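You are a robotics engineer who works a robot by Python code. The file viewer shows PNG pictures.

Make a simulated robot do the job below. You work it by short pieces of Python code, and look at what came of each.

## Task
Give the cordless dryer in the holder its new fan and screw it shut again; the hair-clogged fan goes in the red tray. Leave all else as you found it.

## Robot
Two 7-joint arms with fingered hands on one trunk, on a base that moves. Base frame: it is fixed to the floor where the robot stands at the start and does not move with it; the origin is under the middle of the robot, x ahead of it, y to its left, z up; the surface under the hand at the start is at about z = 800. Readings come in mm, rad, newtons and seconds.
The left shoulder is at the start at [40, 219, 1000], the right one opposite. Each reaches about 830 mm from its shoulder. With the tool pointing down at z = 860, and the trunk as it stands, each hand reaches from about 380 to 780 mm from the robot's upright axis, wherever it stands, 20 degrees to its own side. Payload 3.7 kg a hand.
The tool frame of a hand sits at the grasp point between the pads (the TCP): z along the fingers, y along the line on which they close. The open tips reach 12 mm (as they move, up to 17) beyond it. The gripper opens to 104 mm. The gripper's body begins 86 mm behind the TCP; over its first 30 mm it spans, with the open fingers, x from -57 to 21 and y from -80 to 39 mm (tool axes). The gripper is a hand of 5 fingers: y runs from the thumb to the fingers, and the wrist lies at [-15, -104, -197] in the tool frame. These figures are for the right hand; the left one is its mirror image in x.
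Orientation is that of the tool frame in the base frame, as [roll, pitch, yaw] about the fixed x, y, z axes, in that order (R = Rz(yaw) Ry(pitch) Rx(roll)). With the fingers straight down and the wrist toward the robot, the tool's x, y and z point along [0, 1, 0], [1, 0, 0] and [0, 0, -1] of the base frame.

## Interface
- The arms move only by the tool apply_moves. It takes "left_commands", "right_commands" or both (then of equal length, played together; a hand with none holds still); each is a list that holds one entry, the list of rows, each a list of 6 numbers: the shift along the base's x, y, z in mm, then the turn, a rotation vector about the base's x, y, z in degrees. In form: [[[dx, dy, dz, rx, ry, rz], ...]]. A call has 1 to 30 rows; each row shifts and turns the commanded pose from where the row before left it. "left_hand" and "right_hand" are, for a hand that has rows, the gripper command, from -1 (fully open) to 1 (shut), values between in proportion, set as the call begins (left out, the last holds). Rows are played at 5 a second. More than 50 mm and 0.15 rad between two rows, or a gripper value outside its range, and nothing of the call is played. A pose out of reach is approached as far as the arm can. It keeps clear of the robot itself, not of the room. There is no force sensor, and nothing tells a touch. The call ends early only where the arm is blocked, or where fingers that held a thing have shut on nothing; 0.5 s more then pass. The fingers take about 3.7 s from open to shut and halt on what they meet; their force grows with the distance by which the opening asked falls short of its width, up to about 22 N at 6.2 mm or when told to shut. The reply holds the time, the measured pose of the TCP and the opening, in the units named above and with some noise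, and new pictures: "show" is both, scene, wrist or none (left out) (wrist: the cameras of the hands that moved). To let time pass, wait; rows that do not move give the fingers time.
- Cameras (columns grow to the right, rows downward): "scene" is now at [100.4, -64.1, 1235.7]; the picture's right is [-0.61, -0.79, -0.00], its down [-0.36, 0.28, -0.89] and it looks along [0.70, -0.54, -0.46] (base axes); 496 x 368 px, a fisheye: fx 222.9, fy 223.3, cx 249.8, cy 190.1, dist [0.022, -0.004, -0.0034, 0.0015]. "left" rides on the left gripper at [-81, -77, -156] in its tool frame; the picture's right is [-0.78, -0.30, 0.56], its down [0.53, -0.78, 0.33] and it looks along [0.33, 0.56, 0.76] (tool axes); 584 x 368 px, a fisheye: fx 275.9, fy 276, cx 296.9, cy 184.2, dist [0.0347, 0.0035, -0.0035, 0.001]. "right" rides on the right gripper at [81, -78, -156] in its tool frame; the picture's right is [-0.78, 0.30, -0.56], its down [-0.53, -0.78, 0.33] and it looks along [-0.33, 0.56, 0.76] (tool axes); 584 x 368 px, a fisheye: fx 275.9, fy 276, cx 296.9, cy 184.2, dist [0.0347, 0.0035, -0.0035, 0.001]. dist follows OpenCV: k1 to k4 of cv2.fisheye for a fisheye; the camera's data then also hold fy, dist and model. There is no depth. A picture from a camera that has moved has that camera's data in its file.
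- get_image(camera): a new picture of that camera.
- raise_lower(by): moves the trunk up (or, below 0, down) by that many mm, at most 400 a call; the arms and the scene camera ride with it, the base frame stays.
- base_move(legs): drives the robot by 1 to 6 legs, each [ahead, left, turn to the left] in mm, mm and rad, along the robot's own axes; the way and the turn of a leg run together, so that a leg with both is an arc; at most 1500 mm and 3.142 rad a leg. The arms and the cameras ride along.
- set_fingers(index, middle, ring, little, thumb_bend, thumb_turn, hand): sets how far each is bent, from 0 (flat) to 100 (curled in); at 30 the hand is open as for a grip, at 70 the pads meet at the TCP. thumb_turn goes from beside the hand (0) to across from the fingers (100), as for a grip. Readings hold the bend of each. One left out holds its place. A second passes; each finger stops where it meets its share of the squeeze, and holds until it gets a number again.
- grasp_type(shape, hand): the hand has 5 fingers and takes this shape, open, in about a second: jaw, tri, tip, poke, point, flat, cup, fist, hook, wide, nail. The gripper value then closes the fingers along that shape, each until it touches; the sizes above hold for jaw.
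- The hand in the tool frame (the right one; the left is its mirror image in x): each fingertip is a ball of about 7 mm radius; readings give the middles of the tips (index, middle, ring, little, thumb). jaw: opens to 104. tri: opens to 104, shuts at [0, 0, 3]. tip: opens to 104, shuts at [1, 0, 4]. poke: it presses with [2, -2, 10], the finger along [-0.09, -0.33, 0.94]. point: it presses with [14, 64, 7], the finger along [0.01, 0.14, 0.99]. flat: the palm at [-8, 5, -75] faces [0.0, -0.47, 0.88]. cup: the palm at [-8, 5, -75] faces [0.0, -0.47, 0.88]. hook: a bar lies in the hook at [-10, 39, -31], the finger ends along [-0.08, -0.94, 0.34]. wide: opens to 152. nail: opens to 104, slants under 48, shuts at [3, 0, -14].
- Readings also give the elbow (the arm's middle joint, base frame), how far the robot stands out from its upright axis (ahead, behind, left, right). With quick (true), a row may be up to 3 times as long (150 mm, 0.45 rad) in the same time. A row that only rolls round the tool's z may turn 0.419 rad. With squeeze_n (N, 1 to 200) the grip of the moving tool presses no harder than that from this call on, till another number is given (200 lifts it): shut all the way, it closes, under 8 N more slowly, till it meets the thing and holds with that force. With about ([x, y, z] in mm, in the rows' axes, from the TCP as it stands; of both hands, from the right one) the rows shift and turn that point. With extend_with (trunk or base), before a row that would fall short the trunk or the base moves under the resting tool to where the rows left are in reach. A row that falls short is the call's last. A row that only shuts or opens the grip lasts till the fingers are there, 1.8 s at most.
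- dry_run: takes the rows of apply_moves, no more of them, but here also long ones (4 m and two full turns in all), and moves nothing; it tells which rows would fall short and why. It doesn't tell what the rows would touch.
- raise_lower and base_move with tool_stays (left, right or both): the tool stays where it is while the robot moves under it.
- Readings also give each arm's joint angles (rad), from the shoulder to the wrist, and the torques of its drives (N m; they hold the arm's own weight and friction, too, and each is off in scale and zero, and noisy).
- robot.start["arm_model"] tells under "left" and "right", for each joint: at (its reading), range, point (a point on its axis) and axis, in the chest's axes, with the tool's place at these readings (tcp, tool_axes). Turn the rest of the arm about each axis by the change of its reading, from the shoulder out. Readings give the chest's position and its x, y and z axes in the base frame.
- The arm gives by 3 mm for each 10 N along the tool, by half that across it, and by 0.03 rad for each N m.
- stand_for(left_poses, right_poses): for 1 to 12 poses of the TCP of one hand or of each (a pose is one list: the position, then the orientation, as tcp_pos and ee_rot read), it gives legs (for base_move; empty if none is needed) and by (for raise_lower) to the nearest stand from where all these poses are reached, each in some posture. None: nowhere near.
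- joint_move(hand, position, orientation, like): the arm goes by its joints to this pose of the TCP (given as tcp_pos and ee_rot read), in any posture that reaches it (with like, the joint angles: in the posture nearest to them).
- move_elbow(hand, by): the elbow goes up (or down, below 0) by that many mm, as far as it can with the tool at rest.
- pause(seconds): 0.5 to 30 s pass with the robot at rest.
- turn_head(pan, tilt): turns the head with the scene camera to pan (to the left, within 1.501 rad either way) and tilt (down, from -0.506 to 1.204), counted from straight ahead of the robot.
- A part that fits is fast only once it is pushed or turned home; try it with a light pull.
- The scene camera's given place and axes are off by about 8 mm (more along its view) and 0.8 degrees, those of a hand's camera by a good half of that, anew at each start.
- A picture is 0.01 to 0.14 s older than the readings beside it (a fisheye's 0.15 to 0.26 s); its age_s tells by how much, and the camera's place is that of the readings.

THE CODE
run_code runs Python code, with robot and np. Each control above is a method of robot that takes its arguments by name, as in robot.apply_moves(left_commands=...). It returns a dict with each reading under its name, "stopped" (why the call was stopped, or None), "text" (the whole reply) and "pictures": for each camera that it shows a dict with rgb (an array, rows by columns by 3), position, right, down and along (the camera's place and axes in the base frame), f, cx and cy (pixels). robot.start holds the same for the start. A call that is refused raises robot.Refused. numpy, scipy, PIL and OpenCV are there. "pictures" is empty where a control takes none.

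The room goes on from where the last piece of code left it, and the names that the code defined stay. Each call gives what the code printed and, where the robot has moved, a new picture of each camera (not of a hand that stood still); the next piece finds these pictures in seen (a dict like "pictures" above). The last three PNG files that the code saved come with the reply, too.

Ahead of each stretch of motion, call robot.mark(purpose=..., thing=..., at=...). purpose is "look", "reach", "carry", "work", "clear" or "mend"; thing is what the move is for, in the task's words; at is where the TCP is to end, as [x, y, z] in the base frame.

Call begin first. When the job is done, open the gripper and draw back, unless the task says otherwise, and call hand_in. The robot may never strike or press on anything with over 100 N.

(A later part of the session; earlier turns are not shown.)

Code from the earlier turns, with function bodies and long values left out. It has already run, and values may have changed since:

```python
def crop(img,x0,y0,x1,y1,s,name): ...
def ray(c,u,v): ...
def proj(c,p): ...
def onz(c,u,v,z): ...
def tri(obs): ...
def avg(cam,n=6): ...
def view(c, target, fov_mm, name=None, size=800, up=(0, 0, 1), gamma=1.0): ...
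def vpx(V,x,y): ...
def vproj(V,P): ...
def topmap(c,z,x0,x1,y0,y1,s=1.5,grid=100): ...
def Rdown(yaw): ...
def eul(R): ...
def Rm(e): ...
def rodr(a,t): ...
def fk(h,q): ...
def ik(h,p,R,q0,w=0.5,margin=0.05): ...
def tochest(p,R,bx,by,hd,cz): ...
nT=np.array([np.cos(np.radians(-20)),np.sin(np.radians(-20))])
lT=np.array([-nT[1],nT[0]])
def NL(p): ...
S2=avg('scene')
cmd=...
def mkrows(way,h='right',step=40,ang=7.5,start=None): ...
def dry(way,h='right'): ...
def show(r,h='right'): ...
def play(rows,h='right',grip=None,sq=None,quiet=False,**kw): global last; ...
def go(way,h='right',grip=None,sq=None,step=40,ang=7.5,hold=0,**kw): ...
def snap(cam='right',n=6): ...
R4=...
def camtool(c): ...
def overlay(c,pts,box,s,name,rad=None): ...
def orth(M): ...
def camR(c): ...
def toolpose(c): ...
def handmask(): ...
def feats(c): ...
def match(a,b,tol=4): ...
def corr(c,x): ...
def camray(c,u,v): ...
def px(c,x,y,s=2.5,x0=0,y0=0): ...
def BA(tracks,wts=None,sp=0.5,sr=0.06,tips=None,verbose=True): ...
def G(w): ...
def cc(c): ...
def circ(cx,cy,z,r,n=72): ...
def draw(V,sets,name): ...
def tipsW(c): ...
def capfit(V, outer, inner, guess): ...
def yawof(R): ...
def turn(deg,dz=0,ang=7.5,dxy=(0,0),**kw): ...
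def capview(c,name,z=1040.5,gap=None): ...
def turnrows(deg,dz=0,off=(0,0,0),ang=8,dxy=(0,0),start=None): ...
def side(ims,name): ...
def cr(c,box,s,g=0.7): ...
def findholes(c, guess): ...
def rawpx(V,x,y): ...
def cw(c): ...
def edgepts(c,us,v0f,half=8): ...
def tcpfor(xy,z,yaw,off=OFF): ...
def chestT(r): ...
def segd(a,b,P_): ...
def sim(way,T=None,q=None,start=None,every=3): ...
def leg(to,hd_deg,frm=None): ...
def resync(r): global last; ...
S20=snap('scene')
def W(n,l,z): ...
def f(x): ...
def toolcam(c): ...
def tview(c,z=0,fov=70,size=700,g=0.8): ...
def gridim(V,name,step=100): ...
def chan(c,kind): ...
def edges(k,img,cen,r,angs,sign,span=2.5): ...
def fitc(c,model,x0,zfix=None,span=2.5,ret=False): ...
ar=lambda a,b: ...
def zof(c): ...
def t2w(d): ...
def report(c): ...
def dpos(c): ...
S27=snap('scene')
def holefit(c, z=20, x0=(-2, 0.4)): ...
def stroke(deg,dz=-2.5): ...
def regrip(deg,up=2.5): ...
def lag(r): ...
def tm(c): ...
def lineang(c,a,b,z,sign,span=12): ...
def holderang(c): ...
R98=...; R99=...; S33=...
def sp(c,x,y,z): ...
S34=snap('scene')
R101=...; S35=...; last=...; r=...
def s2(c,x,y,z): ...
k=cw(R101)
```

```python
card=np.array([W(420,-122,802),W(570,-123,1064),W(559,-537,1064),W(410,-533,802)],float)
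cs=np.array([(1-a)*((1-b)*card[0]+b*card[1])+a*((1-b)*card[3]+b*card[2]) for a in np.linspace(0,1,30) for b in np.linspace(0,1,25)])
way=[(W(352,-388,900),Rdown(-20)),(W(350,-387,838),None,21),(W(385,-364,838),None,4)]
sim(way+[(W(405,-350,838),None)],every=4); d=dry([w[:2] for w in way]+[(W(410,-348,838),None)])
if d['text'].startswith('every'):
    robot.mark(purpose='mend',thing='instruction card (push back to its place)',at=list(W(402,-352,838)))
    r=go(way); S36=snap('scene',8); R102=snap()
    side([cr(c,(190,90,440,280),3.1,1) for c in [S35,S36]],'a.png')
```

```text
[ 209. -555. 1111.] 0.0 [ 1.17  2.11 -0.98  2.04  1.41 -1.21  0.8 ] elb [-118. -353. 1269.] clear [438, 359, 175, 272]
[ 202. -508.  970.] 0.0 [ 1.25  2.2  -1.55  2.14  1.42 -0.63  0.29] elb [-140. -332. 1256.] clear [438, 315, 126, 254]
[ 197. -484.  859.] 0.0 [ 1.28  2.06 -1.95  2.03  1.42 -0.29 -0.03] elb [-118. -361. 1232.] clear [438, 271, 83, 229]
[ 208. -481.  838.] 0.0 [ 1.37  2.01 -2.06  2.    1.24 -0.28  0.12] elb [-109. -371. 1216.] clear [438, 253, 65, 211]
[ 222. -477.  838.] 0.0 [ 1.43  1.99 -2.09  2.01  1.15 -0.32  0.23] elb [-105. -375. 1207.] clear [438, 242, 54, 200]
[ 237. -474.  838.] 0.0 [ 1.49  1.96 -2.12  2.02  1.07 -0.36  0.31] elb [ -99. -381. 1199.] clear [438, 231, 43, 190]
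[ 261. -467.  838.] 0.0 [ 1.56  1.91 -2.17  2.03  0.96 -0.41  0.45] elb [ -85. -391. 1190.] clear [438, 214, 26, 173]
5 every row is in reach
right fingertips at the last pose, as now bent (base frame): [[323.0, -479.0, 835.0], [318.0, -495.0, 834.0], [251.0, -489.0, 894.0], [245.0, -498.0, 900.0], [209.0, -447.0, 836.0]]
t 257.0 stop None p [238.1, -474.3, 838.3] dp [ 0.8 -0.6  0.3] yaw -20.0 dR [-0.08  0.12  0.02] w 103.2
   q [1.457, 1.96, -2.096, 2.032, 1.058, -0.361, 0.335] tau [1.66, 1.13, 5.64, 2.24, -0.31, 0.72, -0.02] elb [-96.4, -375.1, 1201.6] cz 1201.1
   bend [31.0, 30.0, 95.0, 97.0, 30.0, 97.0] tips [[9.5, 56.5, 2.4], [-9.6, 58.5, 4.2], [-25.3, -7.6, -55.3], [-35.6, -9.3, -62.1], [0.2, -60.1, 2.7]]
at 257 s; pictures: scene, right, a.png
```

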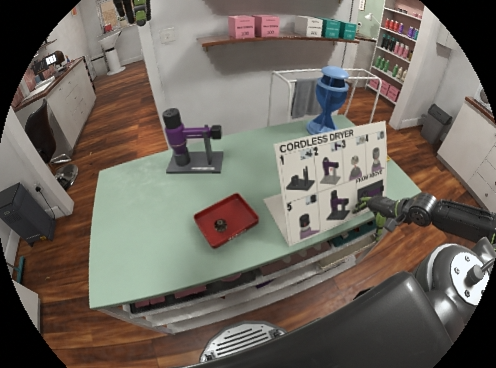

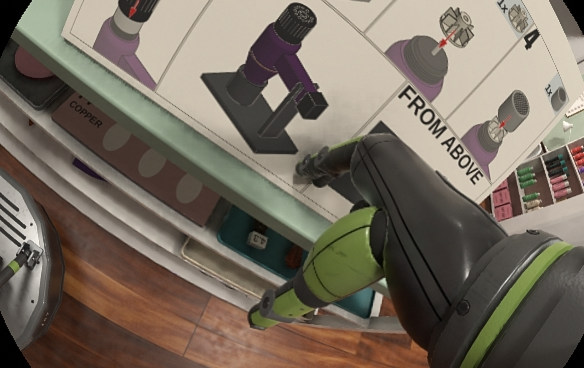

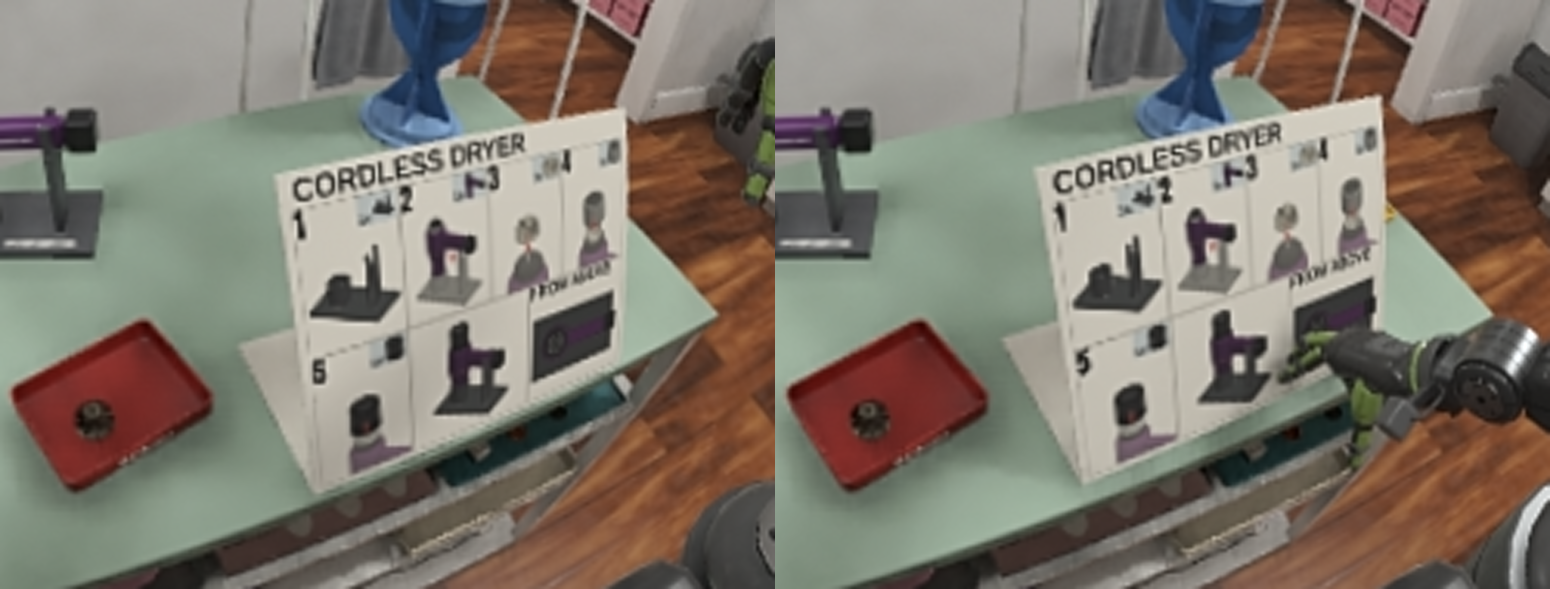

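```python
ref={'TL':((254,155),1066),'TR':((612,101),1066),'BL':((293,471),802)}
now={'TL':(1036-775,168),'TR':(1380-775,95),'BL':(1083-775,483)}
D=[s2(S20,*ref[k][0],ref[k][1])-s2(S36,*now[k],ref[k][1]) for k in ref]; print([NL(x) for x in D])
m=(D[0]+D[2])/4+D[1]/2; m[2]=0; print(NL(m))
if m[:2]@nT>3 and np.linalg.norm(m)<30:
    r=go([(cmd['right'][0]+m,None,4)])
robot.mark(purpose='clear',thing='instruction card',at=list(W(350,-400,1000)))
p=cmd['right'][0]
way=[(p+W(-25,-10,15),None,15),(W(350,-420,1000),None)]
d=dry(way)
if d['text'].startswith('every'): r=go(way)
S37=snap('scene',10); L3=avg('left')
side([cr(c,(190,90,440,280),3.1,1) for c in [S20,S37]],'a.png')
crop(S37['rgb'],80,50,440,320,4,'b.png')
crop(L3['rgb'],300,100,584,368,4,'c.png')
```

```text
[array([23., 16.,  0.]), array([ 7., 19.,  0.]), array([23., 20.,  0.])]
[15. 19.  0.]
t 258.7 stop None p [257.0, -461.2, 837.6] dp [-1.2  0.1 -0.4] yaw -20.0 dR [-0.08  0.12  0.02] w 103.2
   q [1.539, 1.923, -2.157, 2.066, 0.916, -0.421, 0.489] tau [1.22, 0.15, 6.21, 2.45, -0.18, 0.76, -0.04] elb [-89.8, -385.3, 1193.5] cz 1201.1
   bend [31.0, 30.0, 95.0, 97.0, 30.0, 97.0] tips [[9.5, 56.5, 2.4], [-9.4, 59.8, 4.5], [-25.3, -7.6, -55.3], [-35.6, -9.3, -62.1], [0.2, -60.1, 2.7]]
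5 every row is in reach
right fingertips at the last pose, as now bent (base frame): [[242.0, -526.0, 998.0], [238.0, -544.0, 997.0], [170.0, -536.0, 1056.0], [164.0, -546.0, 1062.0], [128.0, -494.0, 998.0]]
t 260.9 stop None p [185.8, -515.4, 1000.4] dp [ 0.6 -1.   0.4] yaw -19.8 dR [-0.08  0.12  0.19] w 103.2
   q [1.356, 2.238, -1.494, 2.032, 1.822, -0.801, -0.295] tau [-1.92, 2.83, 6.57, 0.4, -0.09, 0.73, 0.03] elb [-150.2, -318.6, 1241.7] cz 1200.7
   bend [31.0, 30.0, 95.0, 97.0, 30.0, 97.0] tips [[9.5, 56.5, 2.4], [-8.8, 59.3, 4.2], [-25.3, -7.6, -55.3], [-35.6, -9.3, -62.1], [0.2, -60.1, 2.7]]
at 261 s; pictures: scene, right, a.png, b.png, c.png
```

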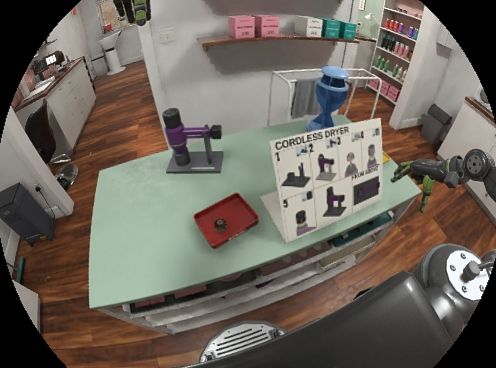

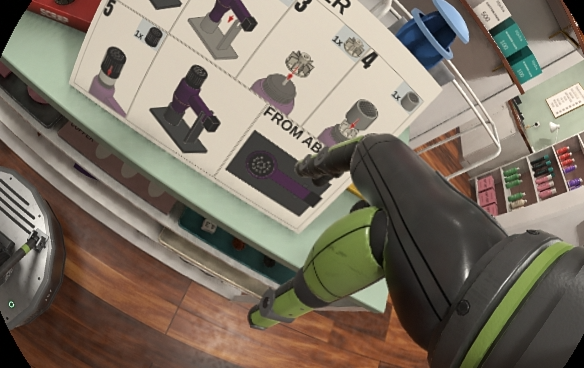

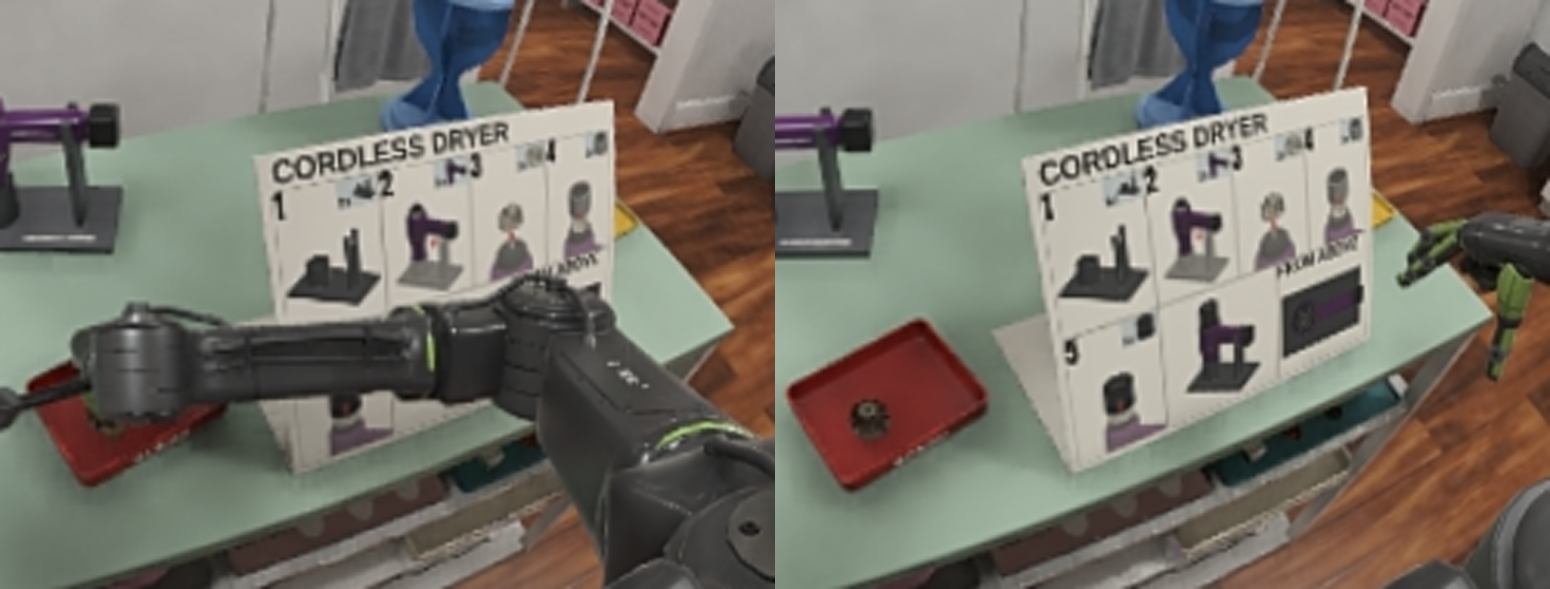

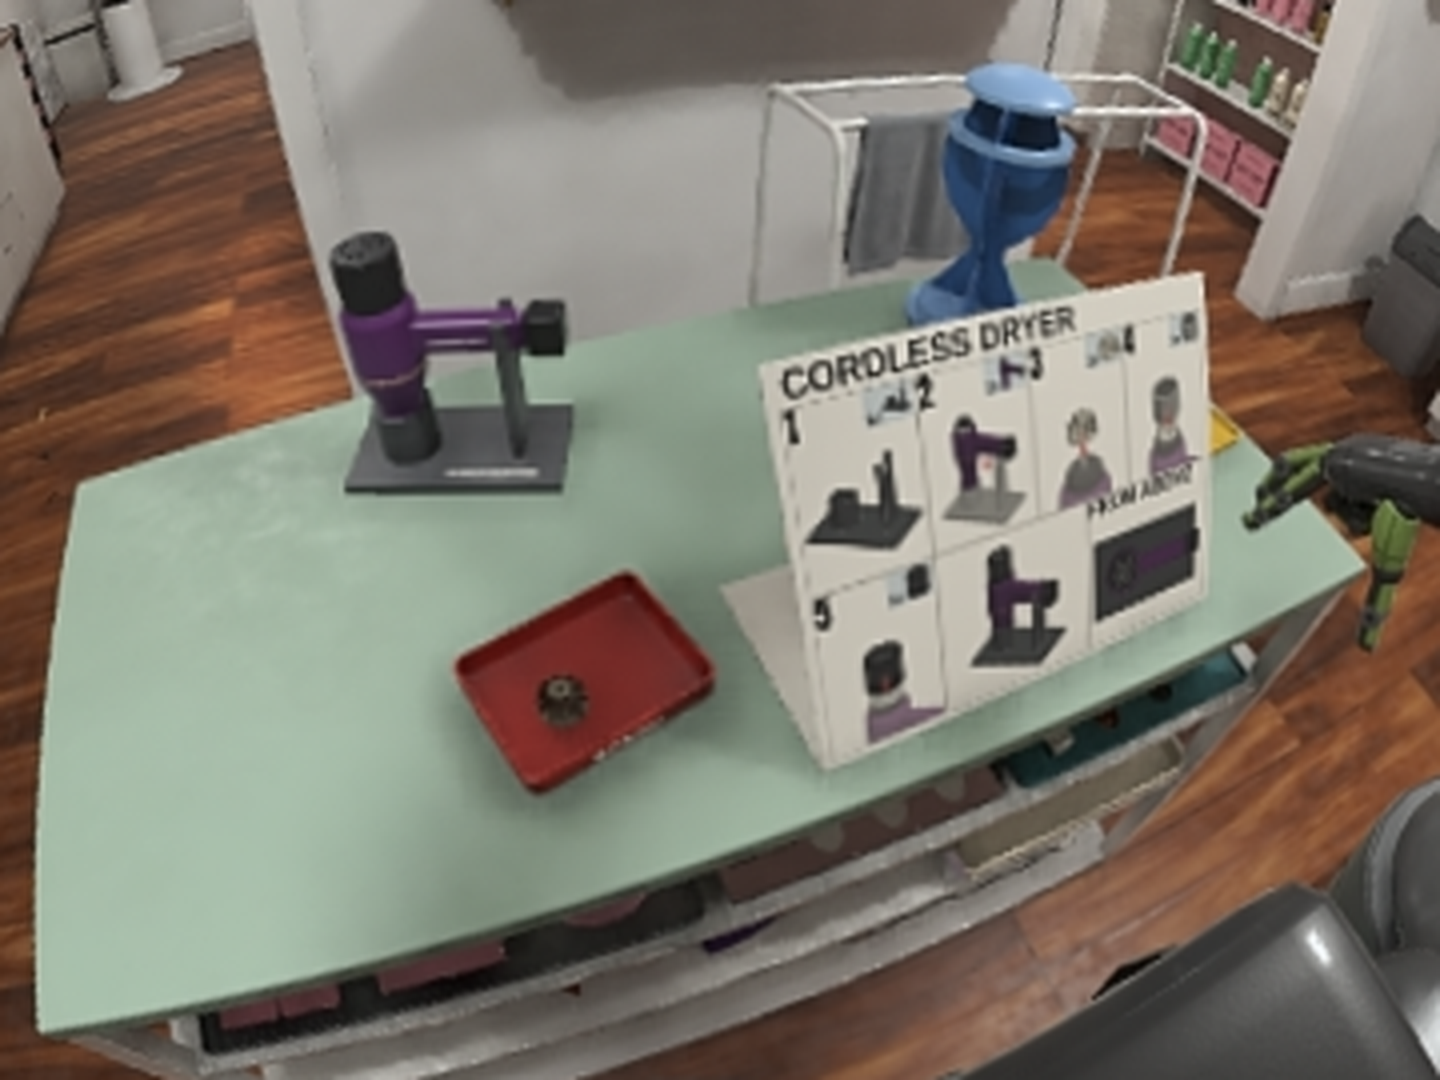

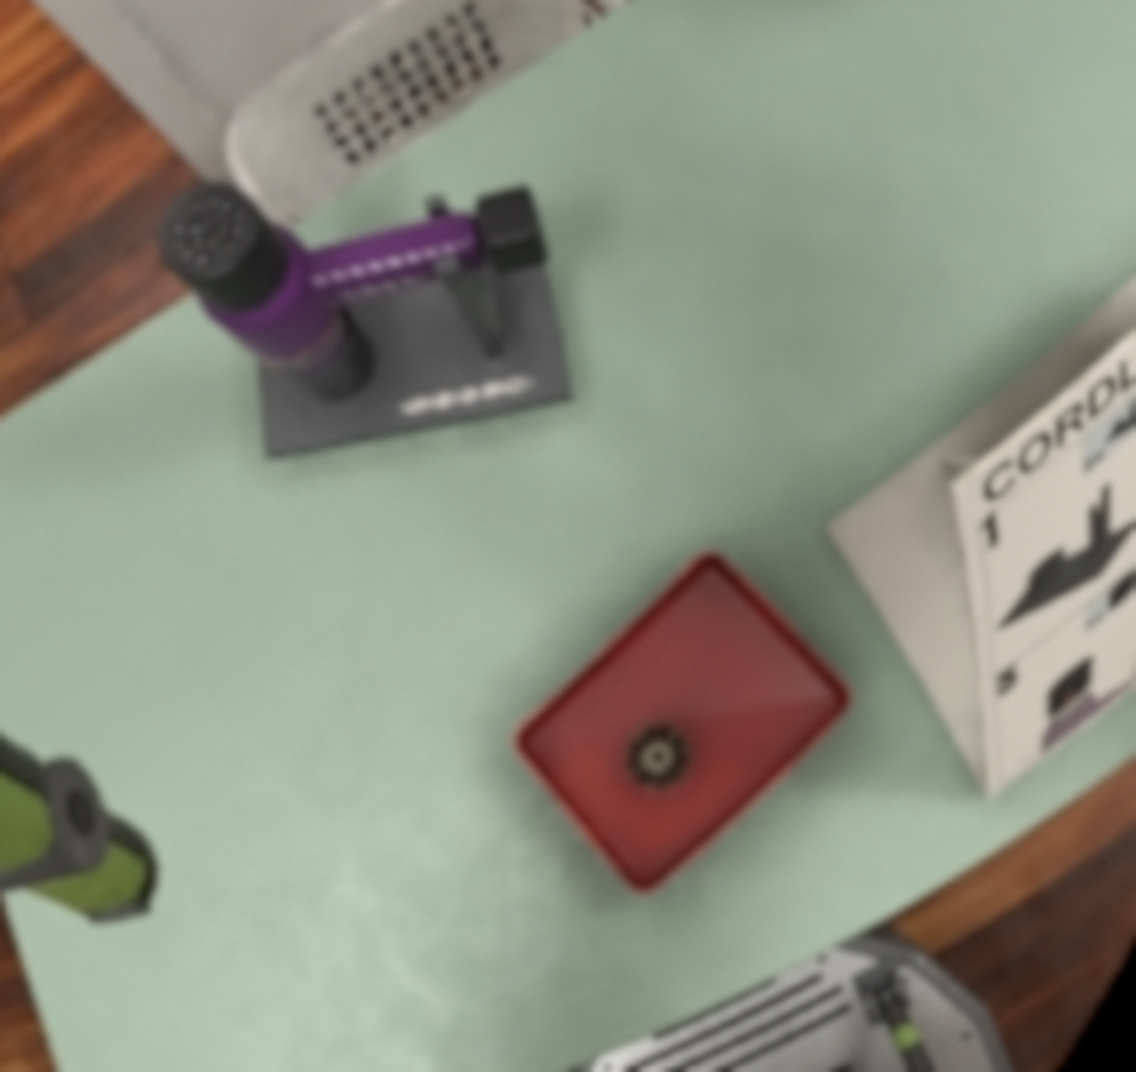

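```python
now={'TL':(1022-775,159),'TR':(1365-775,87),'BL':(1072-775,472)}
print([NL(s2(S37,*now[k],ref[k][1])-s2(S20,*ref[k][0],ref[k][1])) for k in ref])
Va=view(cw(R4),[897,-206,1010],120,size=750,gamma=0.7); Vb=view(cw(R99),[897,-206,1010],120,size=750,gamma=0.7)
side([Va['im'],Vb['im']],'a.png')
Vc=view(cw(R99),[897,-206,1000],150,size=520); Vd=view(cw(R4),[897,-206,1000],150,size=520)
print('now',capfit(Vc,{1:(198,226),2:(226,249),3:(264,255),4:(301,243),5:(325,217),6:(331,185),7:(318,155),8:(289,134),9:(253,129),10:(218,139),11:(194,162)},None,[897,-206,1040,0]))
print('start',capfit(Vd,{1:(206,236),2:(240,251),3:(277,249),4:(309,231),5:(325,200),6:(322,167),7:(301,141),8:(268,128),9:(233,129),10:(201,146),11:(183,175)},None,[897,-206,1040,-42]))
```

```text
[array([ -9., -10.,   0.]), array([ 10., -10.,   0.]), array([ -9., -15.,   0.])]
now (array([ 8.97244710e+02, -2.05835583e+02,  1.04017048e+03,  3.64144728e-01]), np.float64(0.8450741571723199))
start (array([ 896.74263511, -207.66296267, 1040.46818207,  -42.48750296]), np.float64(0.9665442875702865))
at 261 s; pictures: a.png
```

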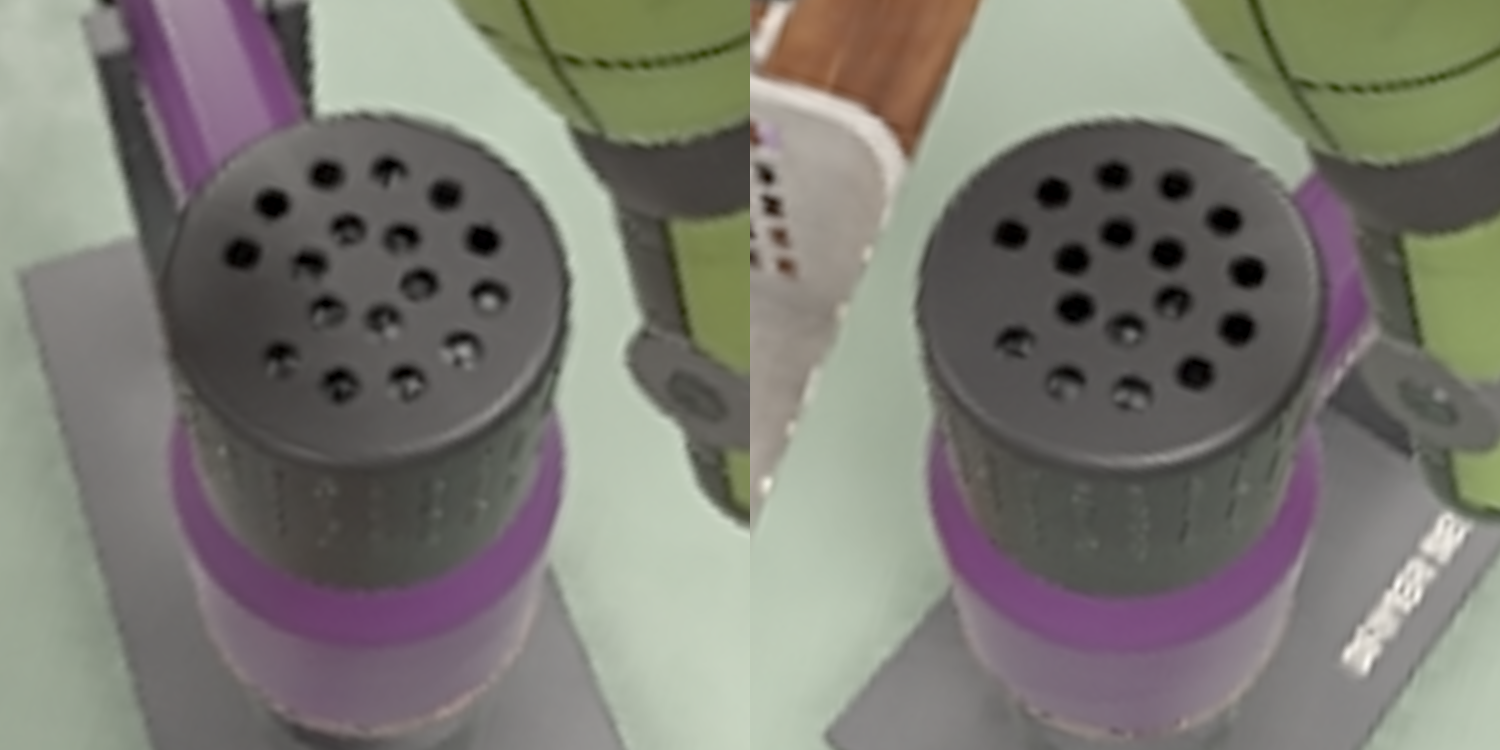

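Request:
hand_in()

```text
Handed in.
```

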